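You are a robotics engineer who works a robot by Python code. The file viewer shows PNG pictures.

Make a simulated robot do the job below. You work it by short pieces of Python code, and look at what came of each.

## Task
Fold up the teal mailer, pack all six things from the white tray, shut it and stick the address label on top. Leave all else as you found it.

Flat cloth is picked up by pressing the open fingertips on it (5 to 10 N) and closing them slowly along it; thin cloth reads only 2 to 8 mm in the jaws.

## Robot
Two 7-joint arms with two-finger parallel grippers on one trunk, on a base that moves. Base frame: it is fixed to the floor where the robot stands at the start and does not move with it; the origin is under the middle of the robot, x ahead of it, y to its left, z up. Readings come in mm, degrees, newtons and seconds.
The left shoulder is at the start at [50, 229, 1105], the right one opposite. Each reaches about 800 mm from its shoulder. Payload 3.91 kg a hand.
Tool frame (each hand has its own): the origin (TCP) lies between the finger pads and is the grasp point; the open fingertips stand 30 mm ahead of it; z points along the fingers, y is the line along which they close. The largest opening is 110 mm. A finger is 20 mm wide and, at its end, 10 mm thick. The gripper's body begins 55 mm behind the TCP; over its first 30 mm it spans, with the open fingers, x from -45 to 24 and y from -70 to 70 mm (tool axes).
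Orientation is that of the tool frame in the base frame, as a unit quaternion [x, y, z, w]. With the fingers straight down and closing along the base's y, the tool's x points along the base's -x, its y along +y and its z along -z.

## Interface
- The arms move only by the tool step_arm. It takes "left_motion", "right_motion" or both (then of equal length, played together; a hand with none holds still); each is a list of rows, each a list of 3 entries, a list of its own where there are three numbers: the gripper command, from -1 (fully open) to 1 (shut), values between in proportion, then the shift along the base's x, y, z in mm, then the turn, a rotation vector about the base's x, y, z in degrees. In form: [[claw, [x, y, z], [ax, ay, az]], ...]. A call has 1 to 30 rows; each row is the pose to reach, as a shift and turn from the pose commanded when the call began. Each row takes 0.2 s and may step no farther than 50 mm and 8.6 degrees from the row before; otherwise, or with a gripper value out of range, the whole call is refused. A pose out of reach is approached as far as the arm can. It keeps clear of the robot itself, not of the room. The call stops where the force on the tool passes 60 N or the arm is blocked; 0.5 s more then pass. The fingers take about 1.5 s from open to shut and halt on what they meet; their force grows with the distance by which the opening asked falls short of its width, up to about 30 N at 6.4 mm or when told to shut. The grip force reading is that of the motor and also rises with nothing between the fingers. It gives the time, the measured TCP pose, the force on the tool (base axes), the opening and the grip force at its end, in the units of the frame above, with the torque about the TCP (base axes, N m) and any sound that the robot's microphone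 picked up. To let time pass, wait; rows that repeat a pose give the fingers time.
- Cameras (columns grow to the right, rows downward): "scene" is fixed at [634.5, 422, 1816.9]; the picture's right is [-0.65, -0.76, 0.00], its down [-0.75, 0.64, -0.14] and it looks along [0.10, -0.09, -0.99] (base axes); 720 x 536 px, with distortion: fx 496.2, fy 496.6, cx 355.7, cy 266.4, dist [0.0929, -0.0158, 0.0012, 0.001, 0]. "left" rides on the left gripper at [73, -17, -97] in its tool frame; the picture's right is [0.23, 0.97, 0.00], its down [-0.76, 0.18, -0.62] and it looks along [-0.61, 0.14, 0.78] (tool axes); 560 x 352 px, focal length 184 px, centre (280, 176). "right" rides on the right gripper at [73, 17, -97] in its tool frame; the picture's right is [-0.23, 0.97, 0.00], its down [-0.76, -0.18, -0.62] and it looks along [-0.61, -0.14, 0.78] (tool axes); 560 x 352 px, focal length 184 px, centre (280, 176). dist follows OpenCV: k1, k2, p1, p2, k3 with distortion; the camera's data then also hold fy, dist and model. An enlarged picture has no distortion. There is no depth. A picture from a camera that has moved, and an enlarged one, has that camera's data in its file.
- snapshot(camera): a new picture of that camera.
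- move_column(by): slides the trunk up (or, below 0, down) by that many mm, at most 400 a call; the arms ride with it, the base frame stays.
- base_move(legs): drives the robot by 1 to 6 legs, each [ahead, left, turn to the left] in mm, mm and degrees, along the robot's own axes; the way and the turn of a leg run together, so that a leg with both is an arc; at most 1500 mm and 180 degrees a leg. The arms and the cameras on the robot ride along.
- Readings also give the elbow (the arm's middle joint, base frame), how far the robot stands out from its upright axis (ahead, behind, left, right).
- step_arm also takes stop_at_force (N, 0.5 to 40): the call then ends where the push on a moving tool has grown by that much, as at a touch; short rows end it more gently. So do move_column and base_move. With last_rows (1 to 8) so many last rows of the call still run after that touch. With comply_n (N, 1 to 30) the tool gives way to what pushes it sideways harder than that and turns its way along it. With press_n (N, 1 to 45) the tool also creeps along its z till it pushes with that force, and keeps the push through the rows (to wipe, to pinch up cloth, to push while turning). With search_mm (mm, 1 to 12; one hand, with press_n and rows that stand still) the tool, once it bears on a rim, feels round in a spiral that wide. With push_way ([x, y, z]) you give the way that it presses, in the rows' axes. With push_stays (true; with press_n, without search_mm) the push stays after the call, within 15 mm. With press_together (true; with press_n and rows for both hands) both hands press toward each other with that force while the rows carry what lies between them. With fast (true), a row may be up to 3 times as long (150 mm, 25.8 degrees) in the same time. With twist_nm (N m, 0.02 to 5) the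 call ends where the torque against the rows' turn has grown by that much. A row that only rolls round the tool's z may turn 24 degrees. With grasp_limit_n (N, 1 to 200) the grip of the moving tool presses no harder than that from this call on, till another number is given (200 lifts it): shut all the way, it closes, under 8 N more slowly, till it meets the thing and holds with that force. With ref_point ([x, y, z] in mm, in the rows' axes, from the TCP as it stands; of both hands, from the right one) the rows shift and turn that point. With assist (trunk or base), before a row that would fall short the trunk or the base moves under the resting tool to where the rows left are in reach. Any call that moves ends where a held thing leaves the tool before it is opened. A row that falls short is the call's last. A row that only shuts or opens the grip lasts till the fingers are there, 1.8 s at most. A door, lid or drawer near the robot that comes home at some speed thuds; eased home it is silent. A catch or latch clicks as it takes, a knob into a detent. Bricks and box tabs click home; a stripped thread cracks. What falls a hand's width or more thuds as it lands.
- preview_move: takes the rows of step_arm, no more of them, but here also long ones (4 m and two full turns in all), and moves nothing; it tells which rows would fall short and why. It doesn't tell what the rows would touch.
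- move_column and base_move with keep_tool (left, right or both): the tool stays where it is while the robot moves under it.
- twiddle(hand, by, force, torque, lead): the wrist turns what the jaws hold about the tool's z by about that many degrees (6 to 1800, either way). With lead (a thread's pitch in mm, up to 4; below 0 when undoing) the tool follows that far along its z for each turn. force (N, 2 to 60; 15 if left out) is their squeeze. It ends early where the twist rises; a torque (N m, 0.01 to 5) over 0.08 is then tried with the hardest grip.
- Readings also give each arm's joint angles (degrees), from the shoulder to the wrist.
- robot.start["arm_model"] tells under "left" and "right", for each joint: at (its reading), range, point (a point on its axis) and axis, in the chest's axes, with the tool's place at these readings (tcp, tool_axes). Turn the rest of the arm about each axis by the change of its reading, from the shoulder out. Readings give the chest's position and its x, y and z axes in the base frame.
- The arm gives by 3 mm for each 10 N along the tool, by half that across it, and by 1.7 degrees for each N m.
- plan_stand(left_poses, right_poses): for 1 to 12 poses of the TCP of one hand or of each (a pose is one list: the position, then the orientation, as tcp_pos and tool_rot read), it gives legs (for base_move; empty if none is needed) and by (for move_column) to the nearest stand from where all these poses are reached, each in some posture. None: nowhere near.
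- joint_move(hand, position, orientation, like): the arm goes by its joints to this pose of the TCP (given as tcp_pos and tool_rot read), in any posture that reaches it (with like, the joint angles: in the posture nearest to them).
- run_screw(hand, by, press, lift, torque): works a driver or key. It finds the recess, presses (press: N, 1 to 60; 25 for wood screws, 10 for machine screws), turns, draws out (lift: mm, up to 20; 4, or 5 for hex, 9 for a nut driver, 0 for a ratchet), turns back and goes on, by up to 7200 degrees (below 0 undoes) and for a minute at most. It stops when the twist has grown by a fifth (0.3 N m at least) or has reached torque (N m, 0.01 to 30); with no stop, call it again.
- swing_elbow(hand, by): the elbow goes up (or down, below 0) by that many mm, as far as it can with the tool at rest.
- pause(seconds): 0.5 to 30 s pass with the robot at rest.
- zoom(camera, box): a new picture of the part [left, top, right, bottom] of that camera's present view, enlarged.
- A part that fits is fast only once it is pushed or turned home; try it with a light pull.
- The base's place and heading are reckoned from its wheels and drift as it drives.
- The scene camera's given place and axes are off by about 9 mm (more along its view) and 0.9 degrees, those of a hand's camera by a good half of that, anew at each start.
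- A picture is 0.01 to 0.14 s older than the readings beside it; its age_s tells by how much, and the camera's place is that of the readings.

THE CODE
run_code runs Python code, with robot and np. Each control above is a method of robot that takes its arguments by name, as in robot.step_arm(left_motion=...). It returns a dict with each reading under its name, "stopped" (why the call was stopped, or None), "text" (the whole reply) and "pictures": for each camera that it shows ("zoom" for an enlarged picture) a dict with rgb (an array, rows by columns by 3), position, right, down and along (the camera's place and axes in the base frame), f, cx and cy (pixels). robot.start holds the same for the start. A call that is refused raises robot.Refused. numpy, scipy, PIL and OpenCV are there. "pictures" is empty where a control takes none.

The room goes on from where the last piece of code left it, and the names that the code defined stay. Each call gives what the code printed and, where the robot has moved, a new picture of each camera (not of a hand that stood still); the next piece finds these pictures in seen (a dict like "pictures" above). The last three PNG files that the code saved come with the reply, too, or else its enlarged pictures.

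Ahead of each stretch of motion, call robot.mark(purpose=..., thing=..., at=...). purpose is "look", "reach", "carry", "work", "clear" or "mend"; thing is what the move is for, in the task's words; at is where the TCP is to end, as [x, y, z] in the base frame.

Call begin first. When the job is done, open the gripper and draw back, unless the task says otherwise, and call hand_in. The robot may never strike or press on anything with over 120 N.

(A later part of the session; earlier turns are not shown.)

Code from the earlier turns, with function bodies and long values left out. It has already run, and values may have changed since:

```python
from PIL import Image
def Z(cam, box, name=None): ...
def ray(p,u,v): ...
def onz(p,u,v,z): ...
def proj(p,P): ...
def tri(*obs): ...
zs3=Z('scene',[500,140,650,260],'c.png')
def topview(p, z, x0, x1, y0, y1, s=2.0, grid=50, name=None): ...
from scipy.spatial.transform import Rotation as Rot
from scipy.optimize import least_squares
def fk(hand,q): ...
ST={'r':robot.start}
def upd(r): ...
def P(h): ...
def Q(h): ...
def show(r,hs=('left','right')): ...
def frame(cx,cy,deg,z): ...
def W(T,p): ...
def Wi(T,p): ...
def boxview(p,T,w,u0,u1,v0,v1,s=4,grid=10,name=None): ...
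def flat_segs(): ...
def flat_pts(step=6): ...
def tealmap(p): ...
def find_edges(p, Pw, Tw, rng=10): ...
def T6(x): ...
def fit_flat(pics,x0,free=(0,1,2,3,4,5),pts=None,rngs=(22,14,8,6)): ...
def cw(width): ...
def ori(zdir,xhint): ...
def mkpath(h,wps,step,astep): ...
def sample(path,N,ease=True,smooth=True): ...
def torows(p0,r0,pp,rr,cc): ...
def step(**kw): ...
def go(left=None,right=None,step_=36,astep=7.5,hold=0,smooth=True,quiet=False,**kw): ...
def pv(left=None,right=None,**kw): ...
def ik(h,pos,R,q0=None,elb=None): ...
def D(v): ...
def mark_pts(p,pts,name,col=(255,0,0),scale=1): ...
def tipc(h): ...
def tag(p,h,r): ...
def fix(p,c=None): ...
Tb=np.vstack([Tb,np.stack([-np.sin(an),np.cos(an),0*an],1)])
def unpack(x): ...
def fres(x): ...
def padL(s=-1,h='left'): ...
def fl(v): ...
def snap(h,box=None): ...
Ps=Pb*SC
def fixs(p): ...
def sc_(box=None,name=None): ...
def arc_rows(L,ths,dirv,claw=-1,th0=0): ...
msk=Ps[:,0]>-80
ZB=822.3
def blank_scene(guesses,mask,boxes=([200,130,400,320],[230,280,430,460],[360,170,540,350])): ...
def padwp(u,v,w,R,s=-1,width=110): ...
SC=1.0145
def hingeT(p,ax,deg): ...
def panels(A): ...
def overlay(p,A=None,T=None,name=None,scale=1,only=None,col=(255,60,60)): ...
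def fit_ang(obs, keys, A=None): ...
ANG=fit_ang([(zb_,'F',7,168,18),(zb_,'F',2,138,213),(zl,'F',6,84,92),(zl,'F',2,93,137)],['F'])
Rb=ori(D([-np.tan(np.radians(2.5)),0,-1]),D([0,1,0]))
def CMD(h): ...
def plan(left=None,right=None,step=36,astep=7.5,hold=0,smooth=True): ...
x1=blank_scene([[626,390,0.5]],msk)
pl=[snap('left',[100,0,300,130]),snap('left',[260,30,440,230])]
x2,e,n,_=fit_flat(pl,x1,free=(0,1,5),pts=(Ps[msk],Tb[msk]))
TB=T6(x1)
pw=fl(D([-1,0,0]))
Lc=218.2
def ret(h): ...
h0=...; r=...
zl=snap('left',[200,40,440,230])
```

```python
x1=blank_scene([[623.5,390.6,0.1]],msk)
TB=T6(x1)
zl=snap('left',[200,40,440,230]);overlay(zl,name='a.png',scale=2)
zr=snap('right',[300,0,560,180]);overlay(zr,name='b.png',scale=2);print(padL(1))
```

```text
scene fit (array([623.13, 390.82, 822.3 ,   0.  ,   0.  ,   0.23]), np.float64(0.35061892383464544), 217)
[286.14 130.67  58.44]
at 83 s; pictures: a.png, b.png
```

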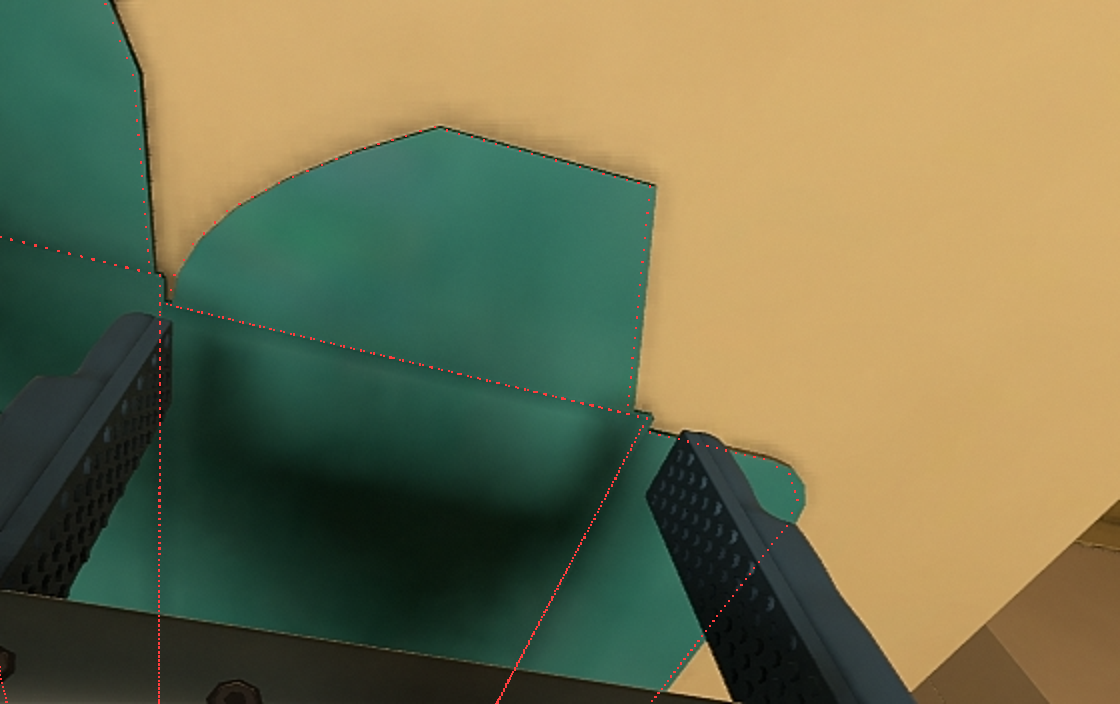

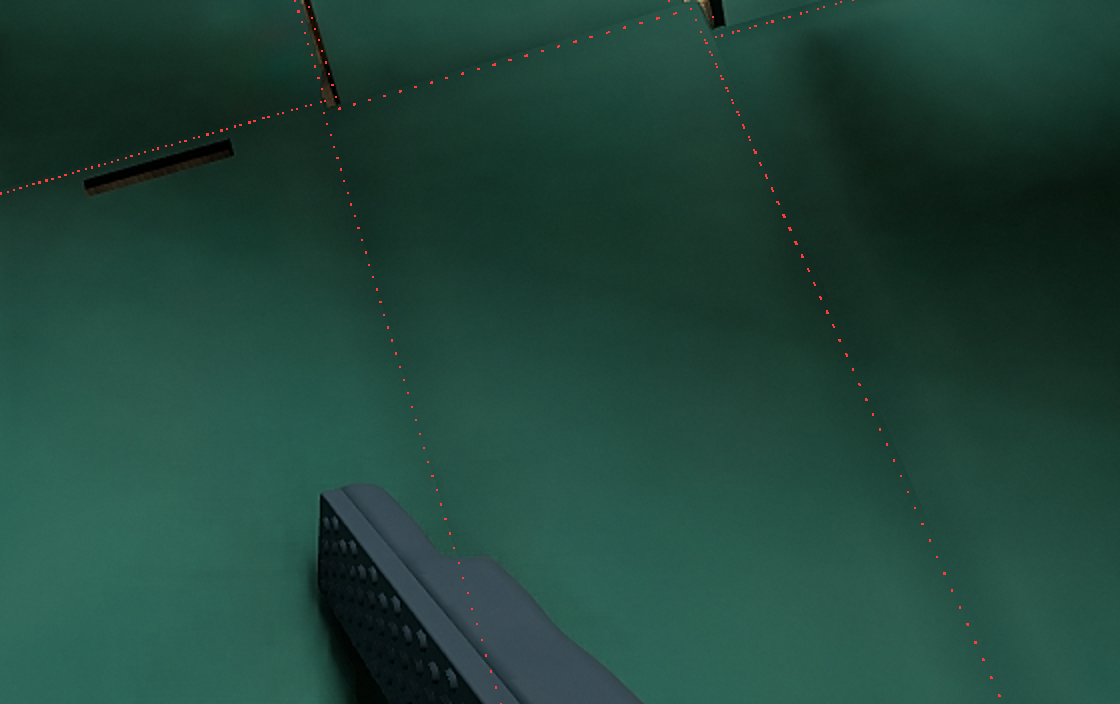

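```python
ya=np.radians(17.5);nn=np.array([np.cos(ya),np.sin(ya),0])
Rb=ori(D(-np.tan(np.radians(2.4))*nn+[0,0,-1]),D([-nn[1],nn[0],0]))
robot.mark(purpose='mend',thing='teal mailer: lid edge',at=fl(padwp(299,130,-1,Rb,1)[0]))
go(left=[padwp(299.5,130,16,Rb,1),padwp(299.2,130,2,Rb,1)],step_=18);print(padL(1))
r=step(left_motion=[[-1,[0,0,-0.6*i],[0,0,0]] for i in range(1,12)],stop_at_force=2.5)
show(r,['left']);print(padL(1),padL(-1))
robot.mark(purpose='work',thing='teal mailer: raise the back wall and lid',at=fl(W(TB,[215,115,115])))
pw=fl(D([-0.943,-0.333,0]))
r=step(left_motion=[[-1,[0,0,0],[0,0,0]]]*7,press_n=10,push_way=pw);print(padL(1),r['left_force'])
r=step(left_motion=[[-1,[0,0,-1.5],[0,0,0]],[-1,[0,0,-2.6],[0,0,0]],[-1,[0,0,-2.6],[0,0,0]]])
show(r);print(padL(1),padL(-1))
zl=snap('left',[300,120,400,200]);overlay(zl,name='a.png',scale=1);
```

```text
t 84.9 stopped None
  left [870.3 505.8 856.1] z [-0.041, -0.012, -0.999] x [-0.303, 0.953, 0.001] F [0.7, -0.5, 0.0] w 110.1 gf 0.1 q [84.3, 16.5, -90.7, 47.4, 89.5, -86.3, -41.4]
[298.88 130.08   1.47]
t 87.5 stopped stopped in row 10 (left hand): the force on the tool changed by as much as was asked; the commanded pose now lies on the row's line, as far along as the tool got
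  left [872.2 505.7 852.4] z [-0.041, -0.012, -0.999] x [-0.303, 0.953, 0.001] F [-0.2, 0.6, -0.2] w 110.1 gf 0.0 q [84.0, 16.1, -90.6, 46.7, 89.2, -86.0, -41.7]
[300.78 129.98  -2.23] [195.83  97.03   2.48]
[295.52 128.18  -0.11] [9.1, 0.7, -1.7]
t 89.9 stopped None
  left [866.8 503.2 851.4] z [-0.022, -0.013, -1.0] x [-0.302, 0.953, -0.006] F [8.5, -0.1, 1.4] w 110.1 gf 0.1 q [83.8, 18.2, -90.5, 51.4, 88.3, -85.2, -39.0]
  right [620.5 387.7 848.9] z [0.001, 0.769, -0.639] x [-0.001, 0.639, 0.769] F [-0.9, -0.2, 32.0] w 110.1 gf 0.0 q [81.8, 34.2, -107.0, 115.4, -95.4, 24.0, -13.2]
[295.99 127.37  -2.28] [190.92  94.59   0.5 ]
at 90 s; pictures: scene, left, a.png
```

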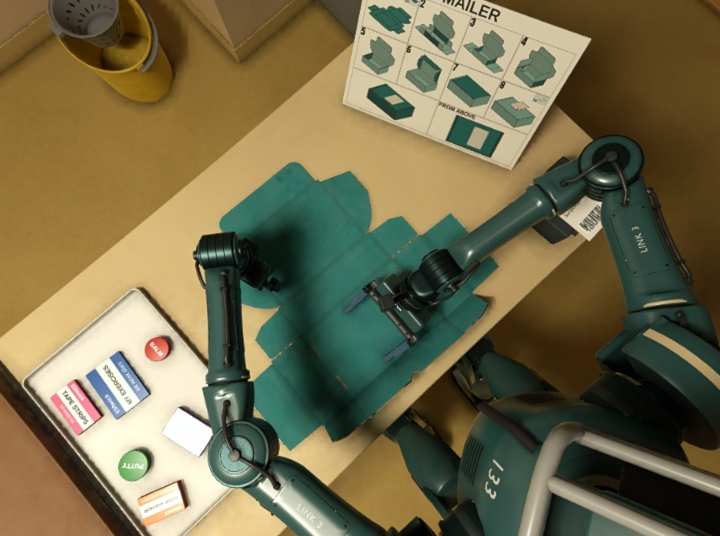

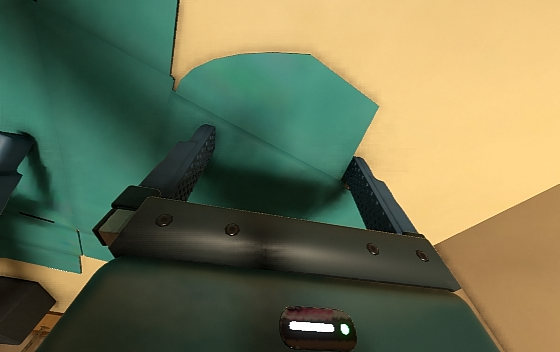

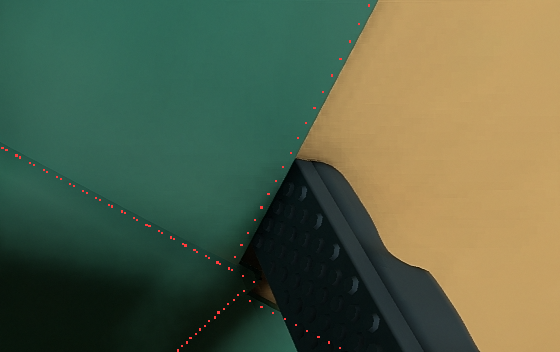

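```python
Lc=146.
h0=-0.5;ext=np.array([0.3,0.8])
for h1 in (12,30,50,68,86):
    hs=np.linspace(h0,h1,4)[1:]
    rows=[[-1,fl(D([-(ret(max(h,0))-ret(max(h0,0)))-ext[0],-ext[1],h-h0])),[0,0,0]] for i,h in enumerate(hs)]
    r=step(left_motion=rows);h0=h1
    p=padL(1);F=np.array(r['left_force']);print(r['time'],p,F,'Mback',round(F[0]*(p[2]+2.2)-F[2]*(p[0]-79)),'Rlid',np.hypot(p[2]+2.2,p[0]-152.7).round(1),r['stopped'])
    if F[0]<1.5: break
    ext=np.array([np.clip((9-F[0])*0.25,-1.0,1.6),np.clip((0.33*F[0]-F[1])*0.15,-.4,.5)])
zl=snap('left',[200,20,440,230]);Image.fromarray(zl['rgb']).save('a.png')
zr=snap('right',[300,0,560,180]);Image.fromarray(zr['rgb']).save('b.png')
```

```text
90.9 [295.09 127.51   9.99] [10.7  1.3  0.7] Mback -21 Rlid 142.9 None
91.8 [293.5  127.8   29.03] [11.4  2.5  1.4] Mback 56 Rlid 144.2 None
92.9 [288.98 127.73  49.28] [12.4  2.   1.2] Mback 386 Rlid 145.7 None
94.0 [280.83 128.64  68.08] [14.2  3.2  3.2] Mback 352 Rlid 146.1 None
95.0 [270.1  128.55  85.53] [9.4 4.3 3.6] Mback 137 Rlid 146.6 None
at 95 s; pictures: scene, left, a.png, b.png
```

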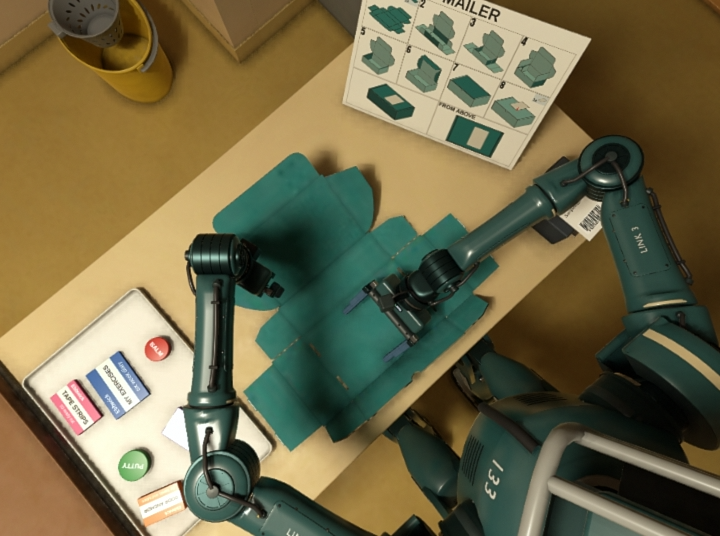

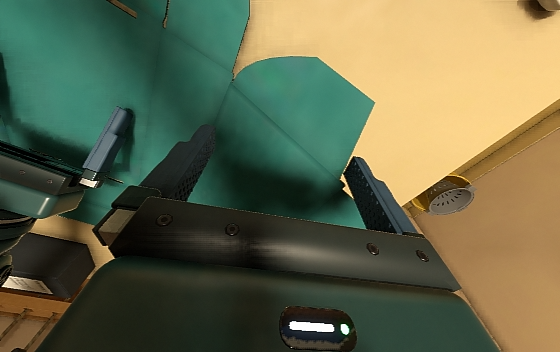

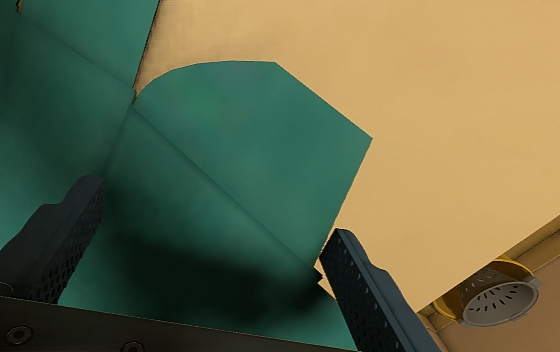

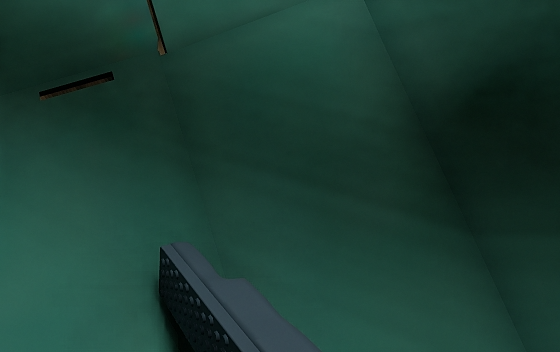

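```python
zl2=snap('left',[310,130,390,200]);Image.fromarray(zl2['rgb']).resize((1120,704),Image.BICUBIC).save('a.png')
zs=sc_([200,130,400,320]);Image.fromarray(zs['rgb']).save('b.png')
ANG=fit_ang([(zl,'dL',1,372,139),(zl,'dL',2,275,62),(zl,'dL',0,319,265),(zl,'B',2,135,92)],['B','lid','dL'],dict(ANG,B=1,lid=36))
overlay(zs,name='c.png');
```

```text
{'B': 5.3, 'lid': 25.7, 'dL': 8.1} res [ 1.7  3.7  0.5  2.5 -4.   0.3  6.8  0.5]
at 95 s; pictures: a.png, b.png, c.png
```

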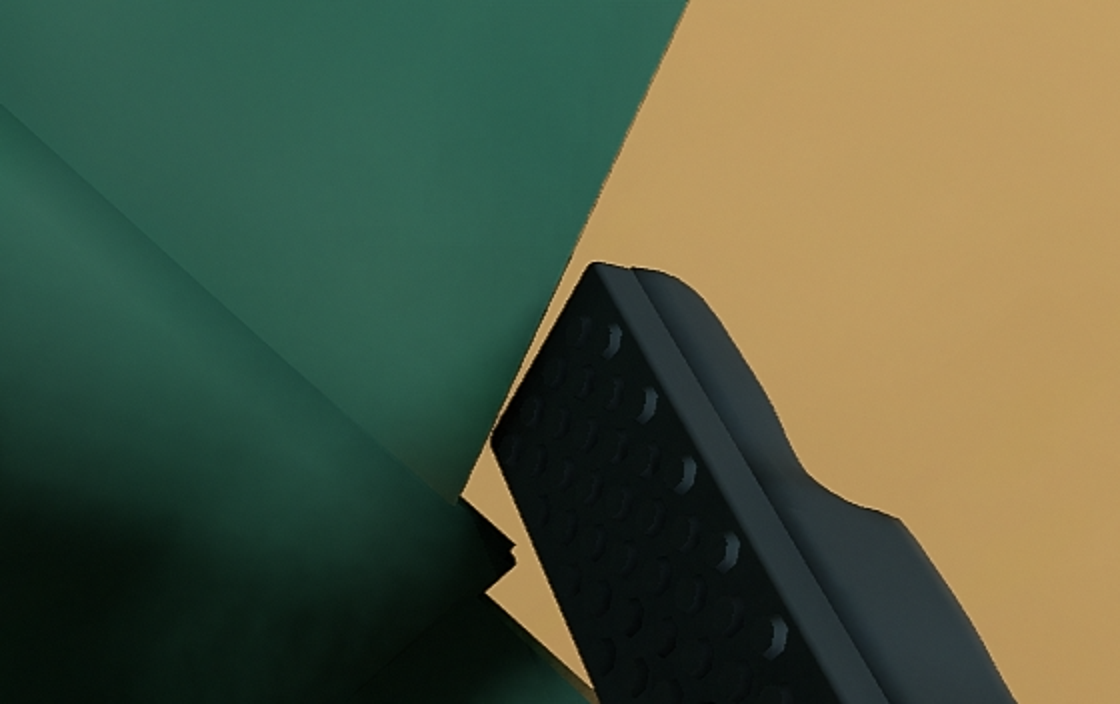

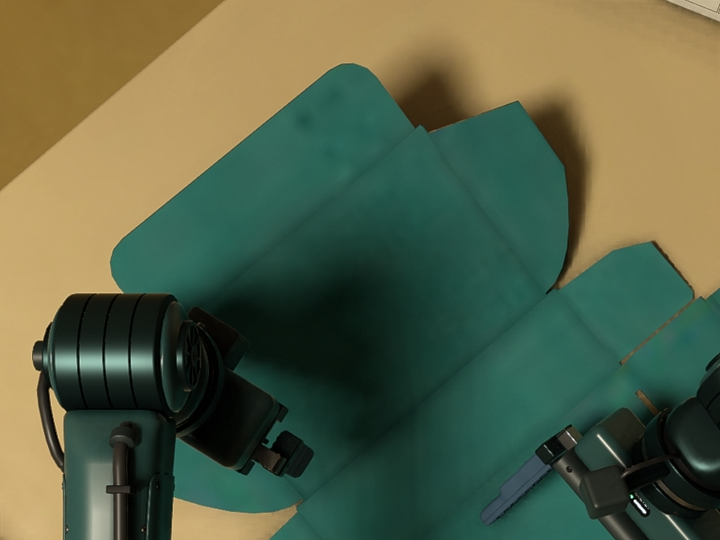

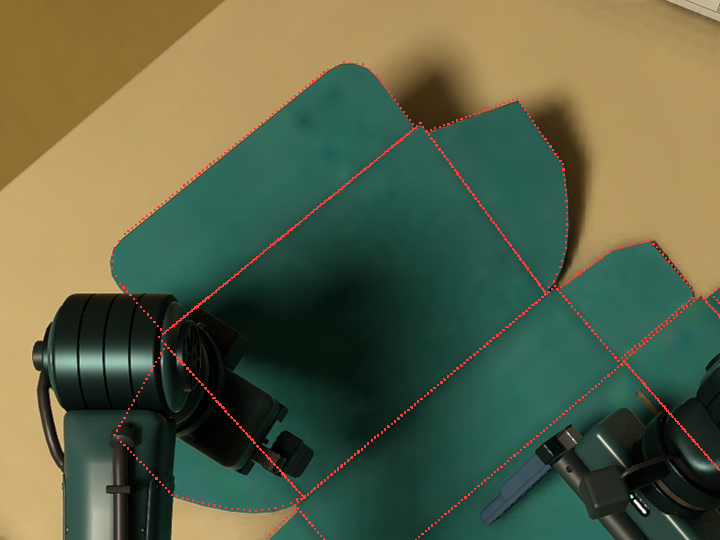

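```python
ext=np.array([0.2,0.0])
for h1 in (98,109):
    hs=np.linspace(h0,h1,4)[1:]
    rows=[[-1,fl(D([-(ret(max(h,0))-ret(max(h0,0)))-ext[0]*(i+1)/3,-ext[1],h-h0])),[0,0,0]] for i,h in enumerate(hs)]
    r=step(left_motion=rows);h0=h1
    p=padL(1);F=np.array(r['left_force']);Fm=np.hypot(F[0],F[2]);print(r['time'],p,F,'Rlid',np.hypot(p[2]+2.2,p[0]-152.7).round(1),r['stopped'])
    if F[0]<1.5: break
    ext=np.array([np.clip((9-Fm)*0.3,-1.0,1.6),0])
zs=sc_([200,130,400,320]);overlay(zs,dict(ANG,B=3,lid=43),name='b.png')
Rb0=ori(D([-np.tan(np.radians(6)),0,-1]),D([0,1,0]))
wp=[padwp(152.7+R_*np.cos(np.radians(t)),128.5,-2+R_*np.sin(np.radians(t)),Rb,1) for t,R_ in((40,146),(31,147),(22,150))]+[padwp(302,129,32,Rb,1)]
r=go(left=wp,step_=14);print(padL(1))
zl=snap('left',[200,20,440,230]);Image.fromarray(zl['rgb']).save('a.png')
zs=sc_([200,130,400,320]);overlay(zs,dict(ANG,B=0,lid=11),name='c.png');
```

```text
96.0 [259.24 127.33  97.17] [8.5 4.9 3.5] Rlid 145.7 None
96.9 [247.29 128.76 107.35] [6.2 4.5 3.5] Rlid 144.7 None
t 99.1 stopped None
  left [872.8 502.8 886.1] z [-0.048, -0.012, -0.999] x [-0.299, 0.954, 0.003] F [0.0, 0.5, -0.3] w 110.1 gf 0.0 q [86.4, 16.1, -88.1, 47.2, 88.9, -90.2, -41.5]
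[301.21 126.85  31.11]
at 99 s; pictures: scene, left, b.png, a.png, c.png
```

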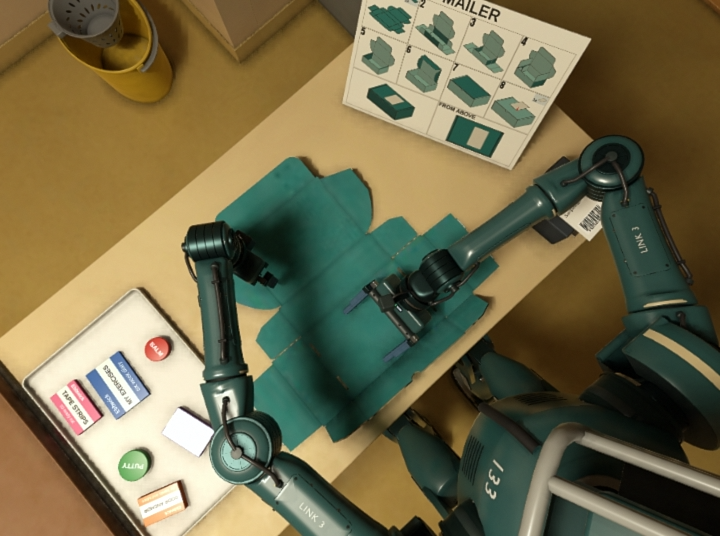

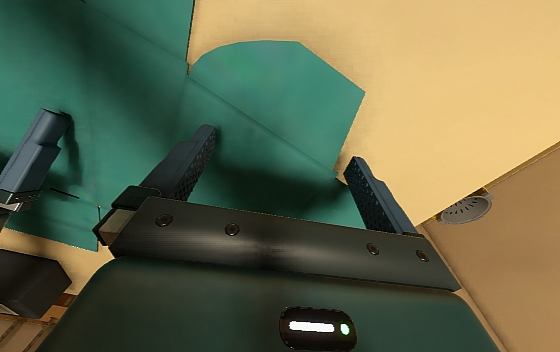

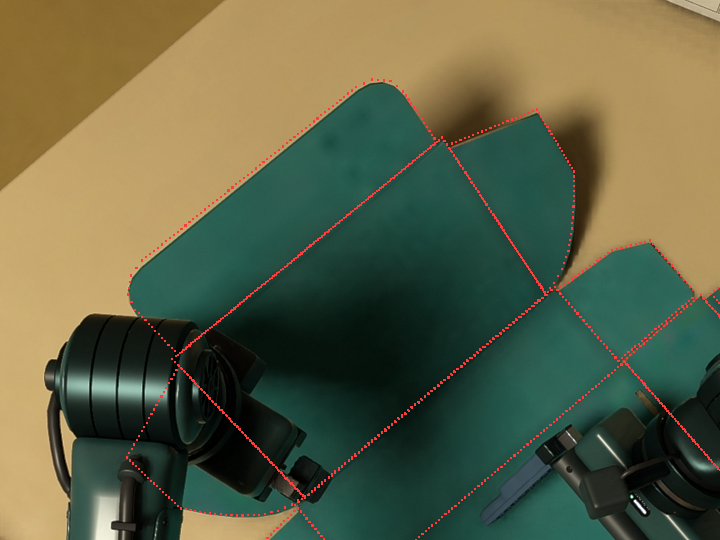

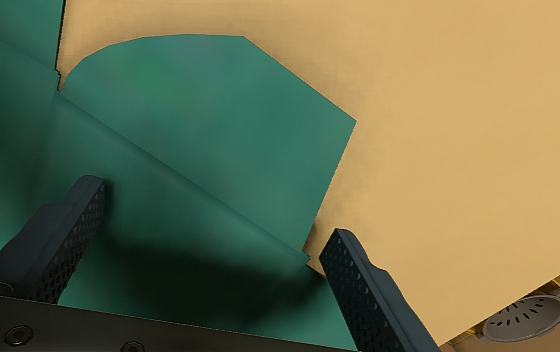

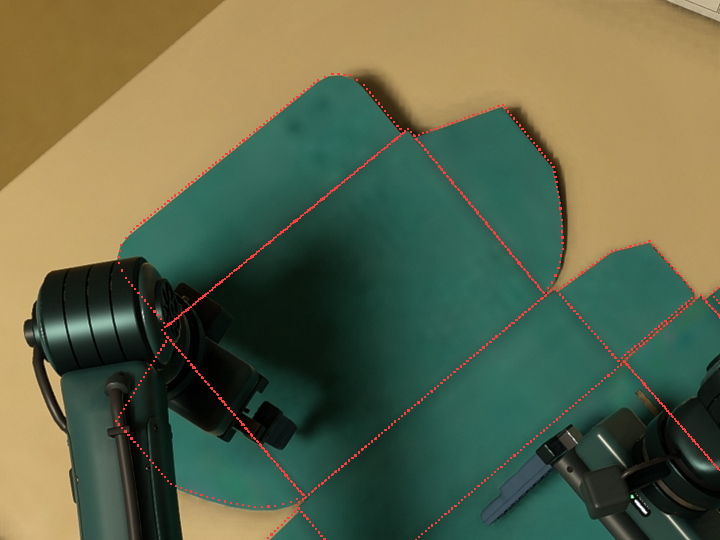

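```python
def Rlid(yaw,tilt,roll):
    R=ori([0,0,-1],[0,1,0])
    return Rot.from_matrix(TB[:3,:3])*Rot.from_rotvec([0,0,np.radians(yaw)])*Rot.from_rotvec([0,np.radians(tilt),0])*Rot.from_rotvec([-np.radians(roll),0,0])*R
def Eb(tb,ph,L=146.3): return np.array([79.1+73.6*np.cos(np.radians(tb))+L*np.cos(np.radians(tb+ph)),-2+73.6*np.sin(np.radians(tb))+L*np.sin(np.radians(tb+ph))])
def hook(E,R,ov=22,v=119,width=110): return (W(TB,[E[0],v,E[1]])-R.apply([-10,width/2,30-ov]),R,cw(width))
print(Rlid(10,6,25).as_matrix())
R1=Rlid(10,6,0)
robot.mark(purpose='work',thing='teal mailer: raise the back wall and lid',at=fl(hook(Eb(50,33),Rlid(0,3,25))[0]))
wp=[hook(Eb(0,11)+[5,6],R1),hook(Eb(0,11)+[3,0],R1),hook(Eb(0,11),R1)]
pv(left=wp,step=9)
go(left=wp,step_=9);print(padL(1),padL(-1))
wp=[hook(Eb(a,b),R1) for a,b in((1.5,14),(3,17),(6,23.5),(9,30),(13,36))]
r=go(left=wp,step_=14,hold=2);print(padL(1),r['left_mean force'])
zl=snap('left',[260,60,440,230]);Image.fromarray(zl['rgb']).save('a.png')
zs=sc_([200,130,440,340]);overlay(zs,dict(ANG,B=13,lid=36),name='c.png');
```

```text
[[-0.2   0.98 -0.02]
 [ 0.88  0.18 -0.43]
 [-0.42 -0.1  -0.9 ]]
6 rows: every row is in reach
t 100.7 stopped None
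  left [862.8 510.3 862.5] z [-0.101, -0.025, -0.995] x [-0.177, 0.984, -0.006] F [-0.4, 0.1, 0.5] w 110.1 gf 0.1 q [83.7, 16.6, -87.7, 45.9, 89.5, -90.7, -50.6]
[291.05 127.19   4.64] [183.18 108.36  16.09]
t 103.1 stopped None
  left [814.3 511.7 961.1] z [-0.099, -0.016, -0.995] x [-0.179, 0.984, 0.002] F [3.5, 1.3, 0.6] w 110.1 gf 0.1 q [93.2, 26.5, -86.3, 67.6, 95.3, -99.5, -37.8]
[242.61 129.22 103.42] [3.79, 1.04, 0.91]
at 103 s; pictures: scene, left, a.png, c.png
```

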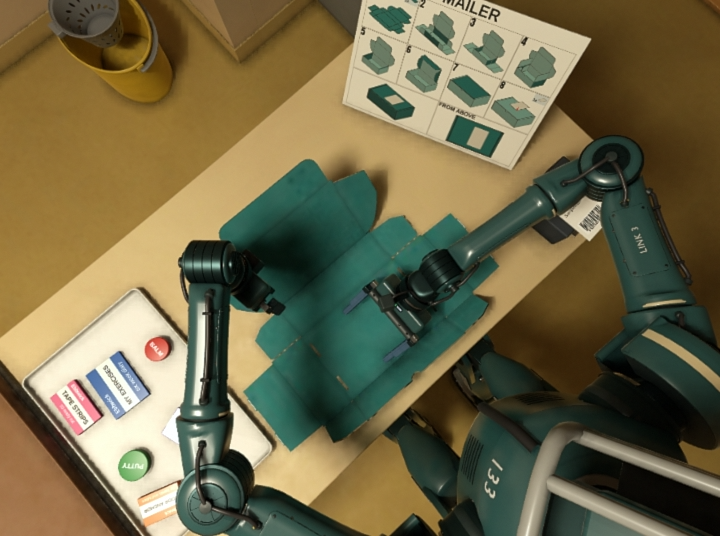

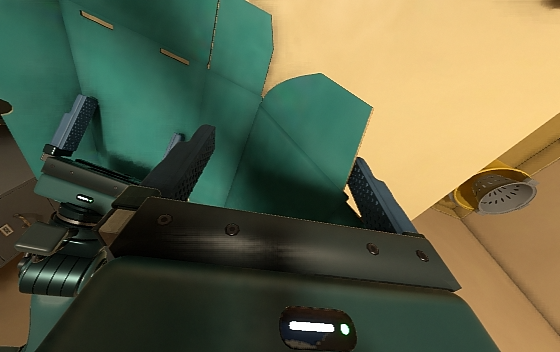

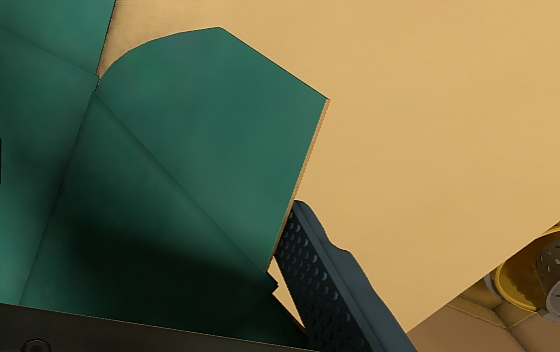

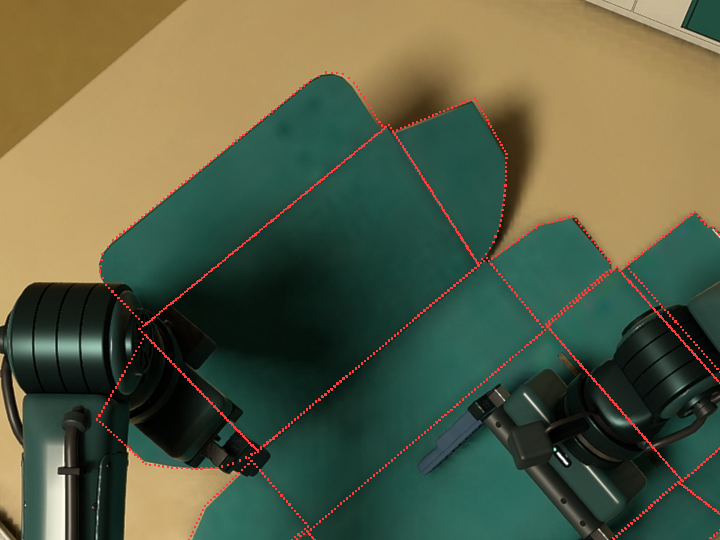

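```python
print(proj(zl,[P('left')+Q('left').apply([-10,55,30-o]) for o in(0,10,22,32)]))
wp=[hook(Eb(21,32),Rlid(8,6,3)),hook(Eb(34,30),Rlid(4,6,12)),hook(Eb(50,29),Rlid(0,5,22))]
pv(left=wp,step=14)
r=go(left=wp,step_=14,hold=2);print(padL(1),r['left_mean force'])
zl=snap('left',[260,60,440,230]);mark_pts(zl,[P('left')+Q('left').apply([-10,55,30-o]) for o in(0,10,22,32)],'a.png')
zs=sc_([200,130,440,340]);overlay(zs,dict(ANG,B=50,lid=29),name='c.png');
```

```text
[[254.28 233.93]
 [260.07 248.77]
 [267.82 268.64]
 [275.07 287.21]]
11 rows: every row is in reach
t 105.8 stopped None
  left [ 723.   522.3 1027.4] z [-0.072, -0.373, -0.925] x [-0.043, 0.928, -0.371] F [2.2, 0.8, 0.0] w 110.1 gf 0.1 q [90.9, 48.0, -73.1, 96.0, 110.1, -93.3, -36.7]
[153.05 120.38 172.78] [1.43, 1.03, -0.09]
at 106 s; pictures: scene, left, a.png, c.png
```

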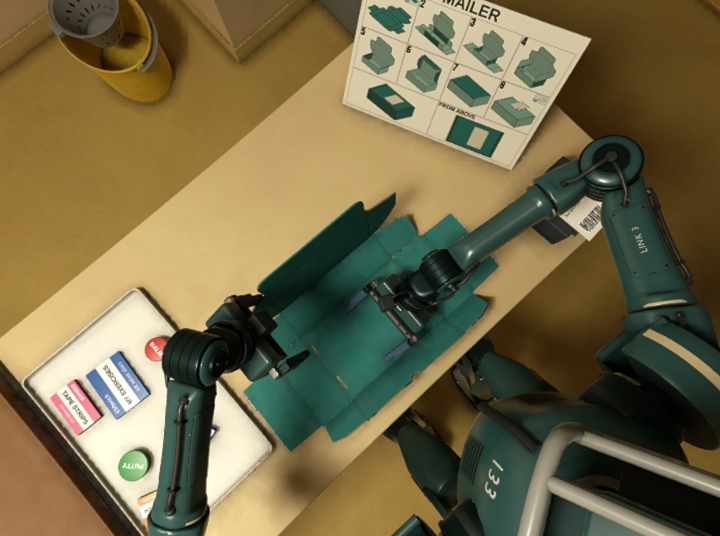

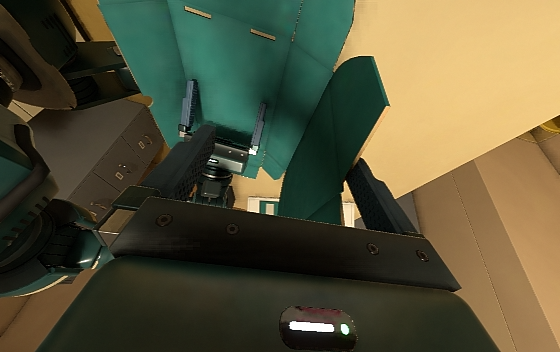

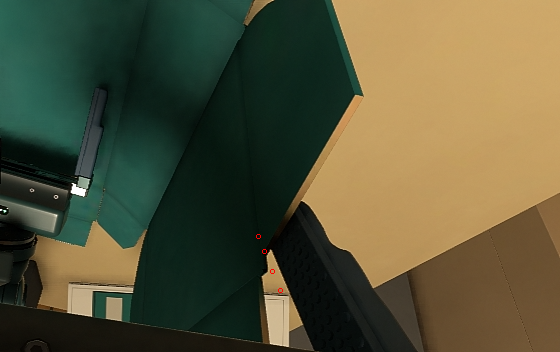

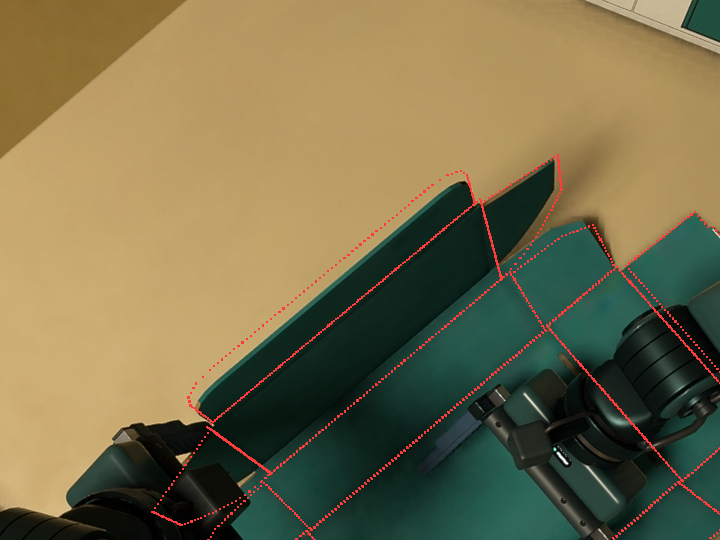

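```python
ANG=fit_ang([(zs,'dR',1,555,158),(zs,'eBR',3,591,223),(zs,'eBR',4,555,227),(zl,'dL',1,355,96),(zl,'dL',0,268,250)],['B','lid','dL'],dict(ANG,B=42,lid=40))
overlay(zs,name='c.png');overlay(zl,name='a.png',scale=2)
print([Wi(TB,P('right')+Q('right').apply([-10,y,30])) for y in(-60,60)])
```

```text
{'B': 32.5, 'lid': 51.3, 'dL': 2.8} res [-3.3 -1.  -9.3 -4.9 -6.5  0.5 -0.2  1.5 -2.5  3.7]
[array([-62.63,  13.83,  -0.31]), array([57.37, 13.11, -0.23])]
at 106 s; pictures: c.png, a.png
```

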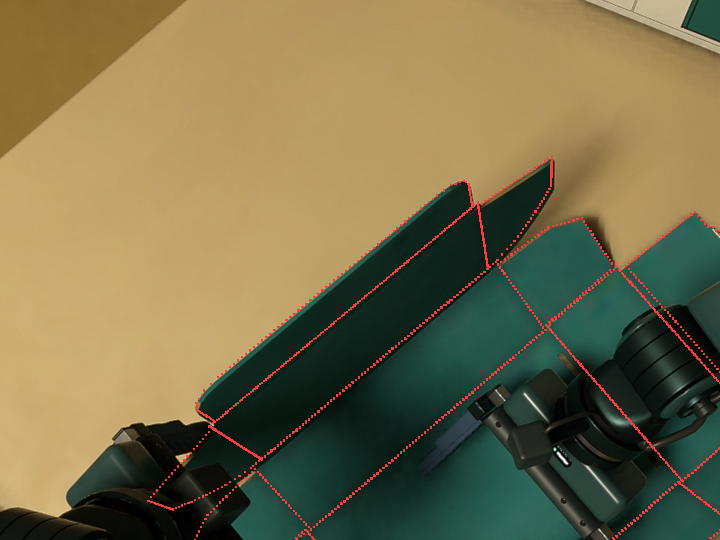

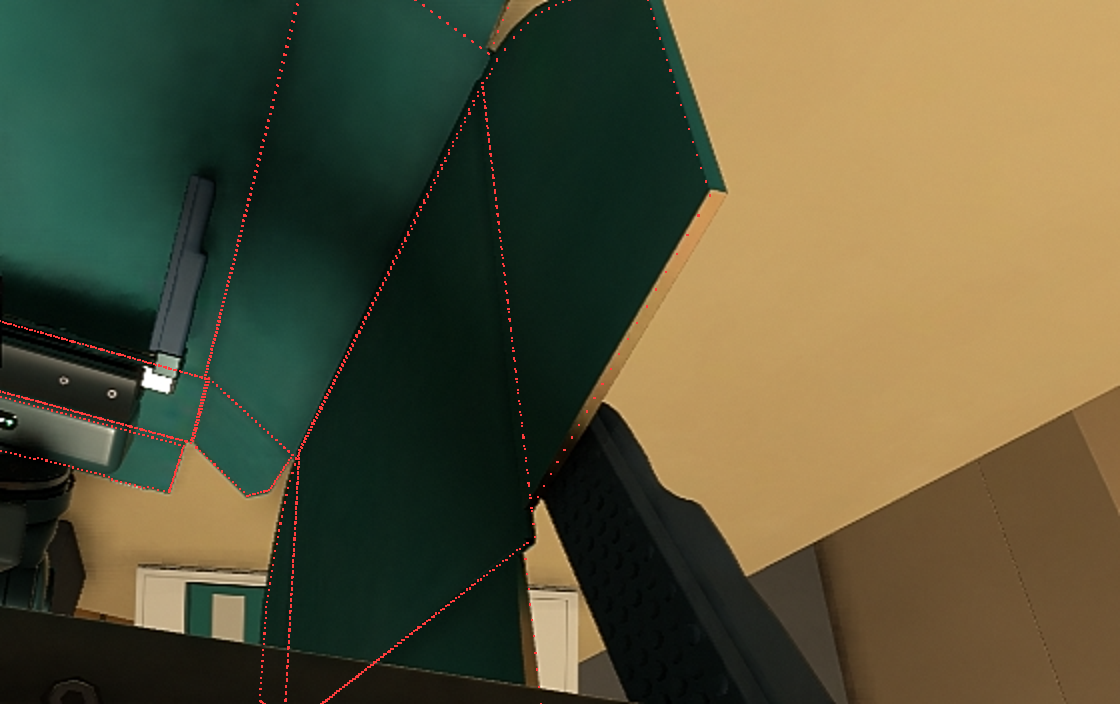

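```python
robot.mark(purpose='work',thing='teal mailer: hold it down by its wing',at=fl(P('right')+D([3,-236,0])))
mskW=(np.abs(Ps[:,1])>196)&(np.abs(Ps[:,0])<80)
tot=np.zeros(3)
for d in (np.array([2.6,-78,0]),np.array([0,-80,0]),np.array([0,-78,0])):
    rows=[[-1,fl(D(d*f)),[0,0,0]] for f in (.12,.32,.54,.76,.93,1)]
    r=step(right_motion=rows,press_n=25,push_way=[0,0,-1],push_stays=True)
    x0=[TB[0,3],TB[1,3],np.degrees(np.arctan2(TB[1,0],TB[0,0]))]
    x1=blank_scene([x0,[x0[0],x0[1]-15,x0[2]]],mskW,boxes=([220,330,370,470],[400,170,540,310]))
    print(r['right_force'],r['left_force'],Wi(TB,P('right')+Q('right').apply([-10,0,30])))
    if abs(x1[1]-x0[1])>8 or abs(x1[0]-x0[0])>8: break
zl=snap('left',[260,60,440,230]);Image.fromarray(zl['rgb']).save('a.png')
```

```text
scene fit (array([621.71, 391.12, 822.3 ,   0.  ,   0.  ,   0.5 ]), np.float64(0.307661393366089), 60)
[0.5, 0.5, 25.2] [0.5, 0.0, 1.1] [  0.61 -63.52   0.2 ]
scene fit (array([618.72, 383.92, 822.3 ,   0.  ,   0.  ,   1.18]), np.float64(1.3386289670118001), 10)
[-0.3, 6.4, 24.8] [0.2, 1.8, 0.9] [   1.38 -141.42    0.17]
numpy/_core/fromnumeric.py:3860: RuntimeWarning: Mean of empty slice.
  return _methods._mean(a, axis=axis, dtype=dtype,
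numpy/_core/_methods.py:144: RuntimeWarning: invalid value encountered in scalar divide
  ret = ret.dtype.type(ret / rcount)
scene fit (array([595.82, 968.59, 822.3 ,   0.  ,   0.  ,   9.98]), np.float64(1.0322579248589818), 5)
[-1.5, 8.7, 27.5] [0.0, 0.7, -0.3] [   2.23 -218.11    0.18]
at 111 s; pictures: scene, right, a.png
```

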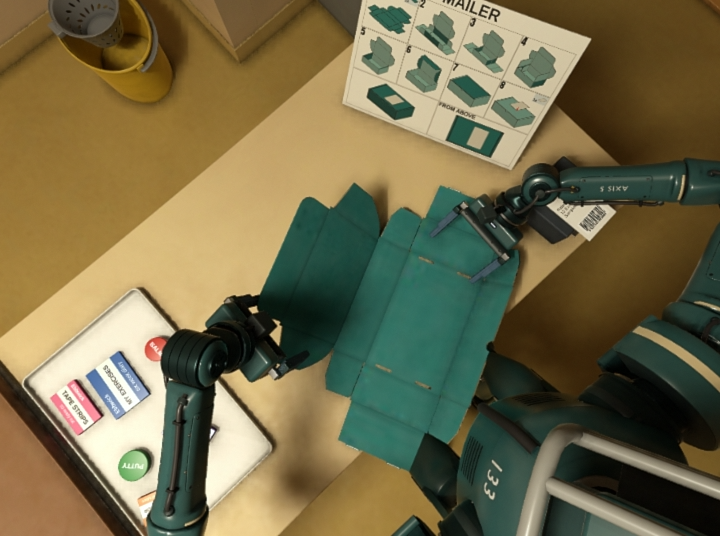

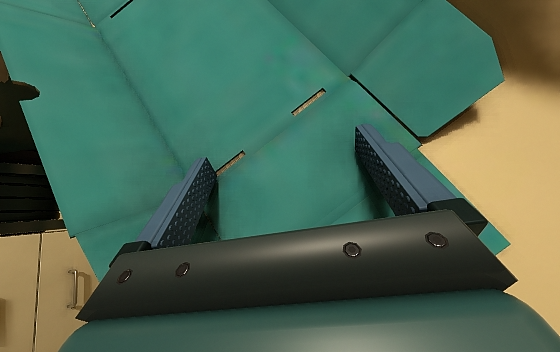

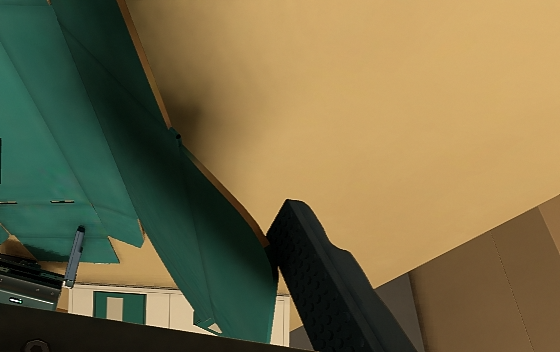

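```python
zs=sc_([250,160,570,480]);Image.fromarray(zs['rgb']).save('a.png')
zs2_=sc_([420,140,630,320]);Image.fromarray(zs2_['rgb']).save('b.png')
zr=snap('right',[150,40,400,220]);Image.fromarray(zr['rgb']).save('c.png')
print(ST['r']['text'])
```

```text
time: 110.6
left_tcp_pos: [723.1, 523.6, 1028.0]
left_tool_rot: [0.685, 0.703, -0.163, 0.105]
left_force: [0.0, 0.7, -0.3]
left_wrist_torque: [-0.03, -0.04, 0.01]
left_grip_width: 110.1
left_gripper_force: 0.0
left_joint angles: [90.9, 48.0, -73.1, 95.9, 110.2, -93.4, -36.7]
left_elbow: [535.4, 791.4, 1113.3]
right_tcp_pos: [626.0, 156.3, 849.5]
right_tool_rot: [0.645, 0.639, 0.3, -0.295]
right_force: [-1.5, 8.7, 27.5]
right_still pressing with: 25
right_wrist_torque: [0.66, 0.07, -0.41]
right_grip_width: 110.1
right_gripper_force: 0.0
right_joint angles: [72.0, 74.3, -95.6, 116.1, -54.6, 44.3, -73.7]
right_elbow: [408.3, -174.7, 1069.7]
right joints allow a turn about the tool's z of: [260.0, -100.0]
trunk travel left (down, up): [-324.0, 179.0]
robot x, y, heading: [260.0, 346.4, -0.2]
stands out: [536.0, 295.0, 517.0, 584.0]
chest position: [260.1, 348.6, 1104.0]
chest axes: [[1.0, -0.0013, 0.0017], [0.0013, 1.0, -0.0015], [-0.0017, 0.0015, 1.0]]
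at 111 s; pictures: a.png, b.png, c.png
```

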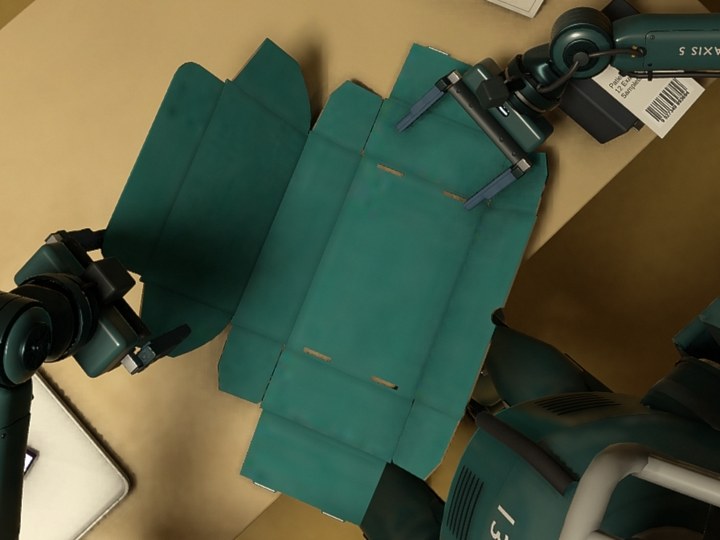

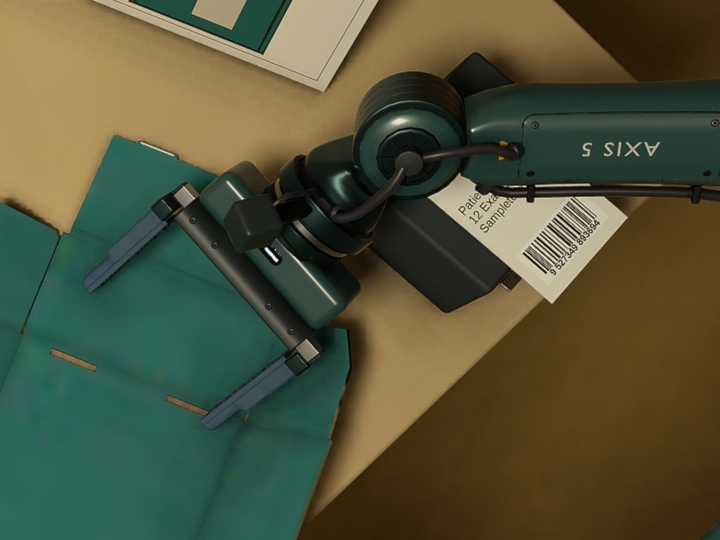

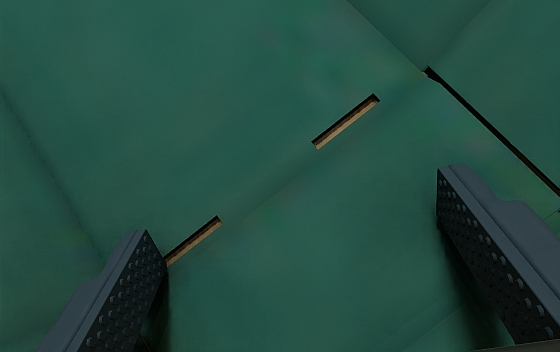

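```python
SLOT={'RB':(41.3,-115.1),'RF':(-41.3,-115.1),'LB':(41.3,115.1),'LF':(-41.3,115.1)}
def fit_all(obs,keys,x0=None,A=None,verbose=True):
    # obs: (pic, panel or None, vertex index or box point, u, v); fits the pose too
    A=dict(A or ANG);x0=x0 if x0 is not None else [TB[0,3],TB[1,3],np.degrees(np.arctan2(TB[1,0],TB[0,0]))]
    def f(x):
        A.update(zip(keys,x[3:]));Pn=panels(A);T=frame(x[0],x[1],x[2],ZB)
        return np.concatenate([proj(p,W(T,Pn[n][i] if n else [i[0]*SC,i[1]*SC,0]))[0]-[u,v] for p,n,i,u,v in obs])
    s=least_squares(f,list(x0)+[A[k]+.01 for k in keys]);f(s.x)
    if verbose: print(s.x[:3],dict(zip(keys,s.x[3:].round(1).tolist())),'res',s.fun.round(1))
    return frame(s.x[0],s.x[1],s.x[2],ZB),A
TB,ANG=fit_all([(zs,None,SLOT['RB'],391,170),(zs,None,SLOT['LB'],317,354),(zs,None,SLOT['LF'],385,383),(zr,None,SLOT['RB'],346,121),(zs,'iR',11,397,100),(zs,'dR',1,268,38),(zs,'eBR',4,350,80),(zs,'eBL',3,220,391),(zs,'eFR',3,545,152)],['B','lid','F'],x0=[565,300,27],A=dict(ANG,B=15,lid=30,dL=0))
overlay(zs,name='a.png')
z3=Z('scene',[500,140,650,260]);d=np.abs(z3['rgb'].astype(int)-zs3['rgb']).astype(np.uint8)
Image.fromarray(np.hstack([z3['rgb'],d])).save('b.png')
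print([Wi(TB,P('right')+Q('right').apply([-10,y,30])) for y in(-65,-55,55,65)],padL(1))
```

```text
[566.02 304.84  26.18] {'B': 42.0, 'lid': -1.3, 'F': 57.0} res [ 0.2 -0.3 -2.6 -1.9 -3.8 -1.4 -2.4  3.8 -4.6 -6.3  0.2 -6.3 -5.1 13.1
  4.4  0.7 -0.8  1.2]
[array([ -62.25, -115.84,   -0.01]), array([ -53.33, -120.35,    0.02]), array([  44.87, -169.93,    0.33]), array([  53.79, -174.43,    0.36])] [279.96  94.26 173.26]
at 111 s; pictures: a.png, b.png
```

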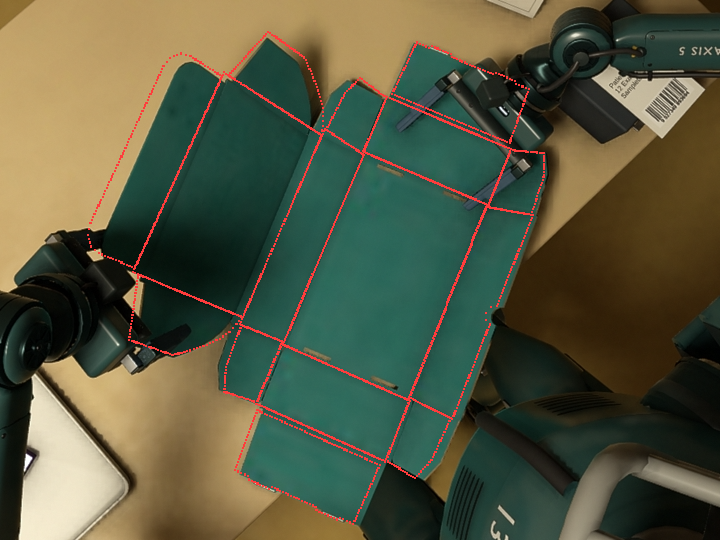

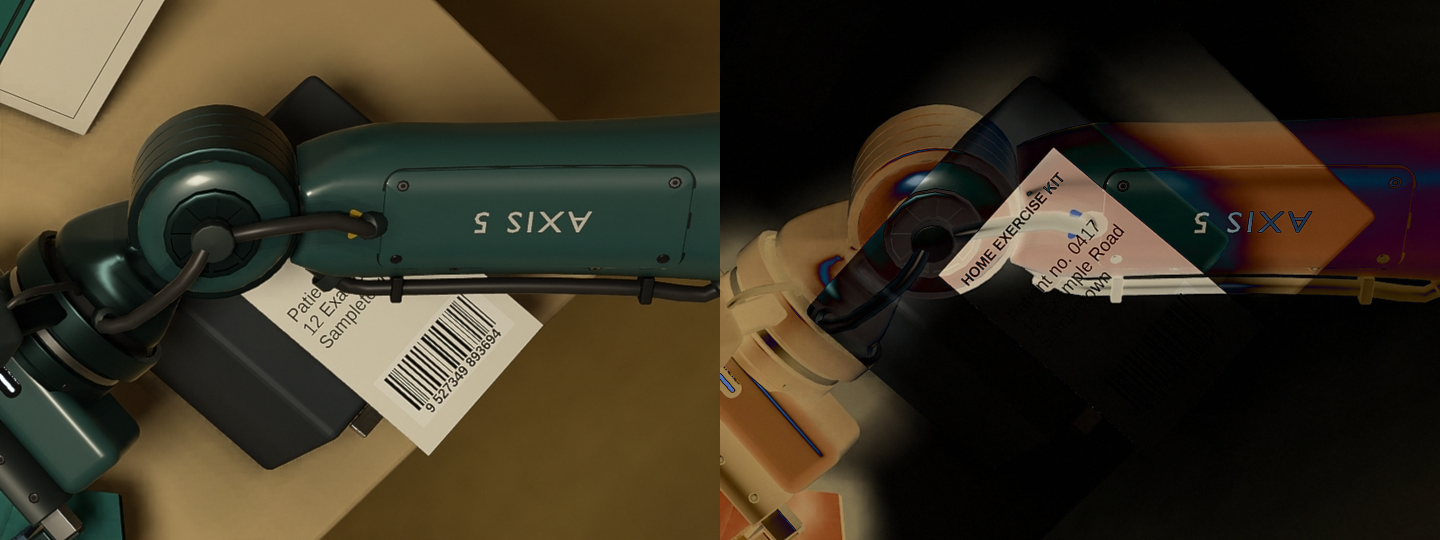

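```python
TB,ANG=fit_all([(zs,None,SLOT['RB'],391,170),(zs,None,SLOT['LB'],317,354),(zs,None,SLOT['LF'],385,383),(zr,None,SLOT['RB'],346,121),(zr,None,(-25,-115.1),219,219),(zs,'iR',11,397,100),(zs,'dR',1,268,38),(zs,'eBR',3,350,80),(zs,'eBL',3,220,391),(zs,'eFR',3,545,152),(zs,'tuck',4,189,62),(zs,'lid',1,228,81),(zs,'dL',2,176,357)],['B','lid','F'],x0=[565,304,26.5],A=dict(ANG,B=20,lid=30,dL=0))
overlay(zs,name='a.png');overlay(zr,name='b.png',scale=2)
print([Wi(TB,P('right')+Q('right').apply([-10,y,30])) for y in(-65,-55,55,65)],padL(1))
```

```text
[565.3  304.49  26.75] {'B': 25.7, 'lid': 27.2, 'F': 55.1} res [-0.2 -0.1 -1.2 -0.9 -2.1 -1.  -2.4  2.6 -0.2  0.2 -5.8 -6.2  5.1 -2.2
  0.7 -1.5 -0.5 -1.7 -0.4  0.6 -7.7 11.8  5.1 -3.3 -2.3 -0.4]
[array([ -62.6 , -115.23,   -0.01]), array([ -53.72, -119.83,    0.02]), array([  43.97, -170.38,    0.33]), array([  52.85, -174.98,    0.36])] [281.69  91.45 173.26]
at 111 s; pictures: a.png, b.png
```

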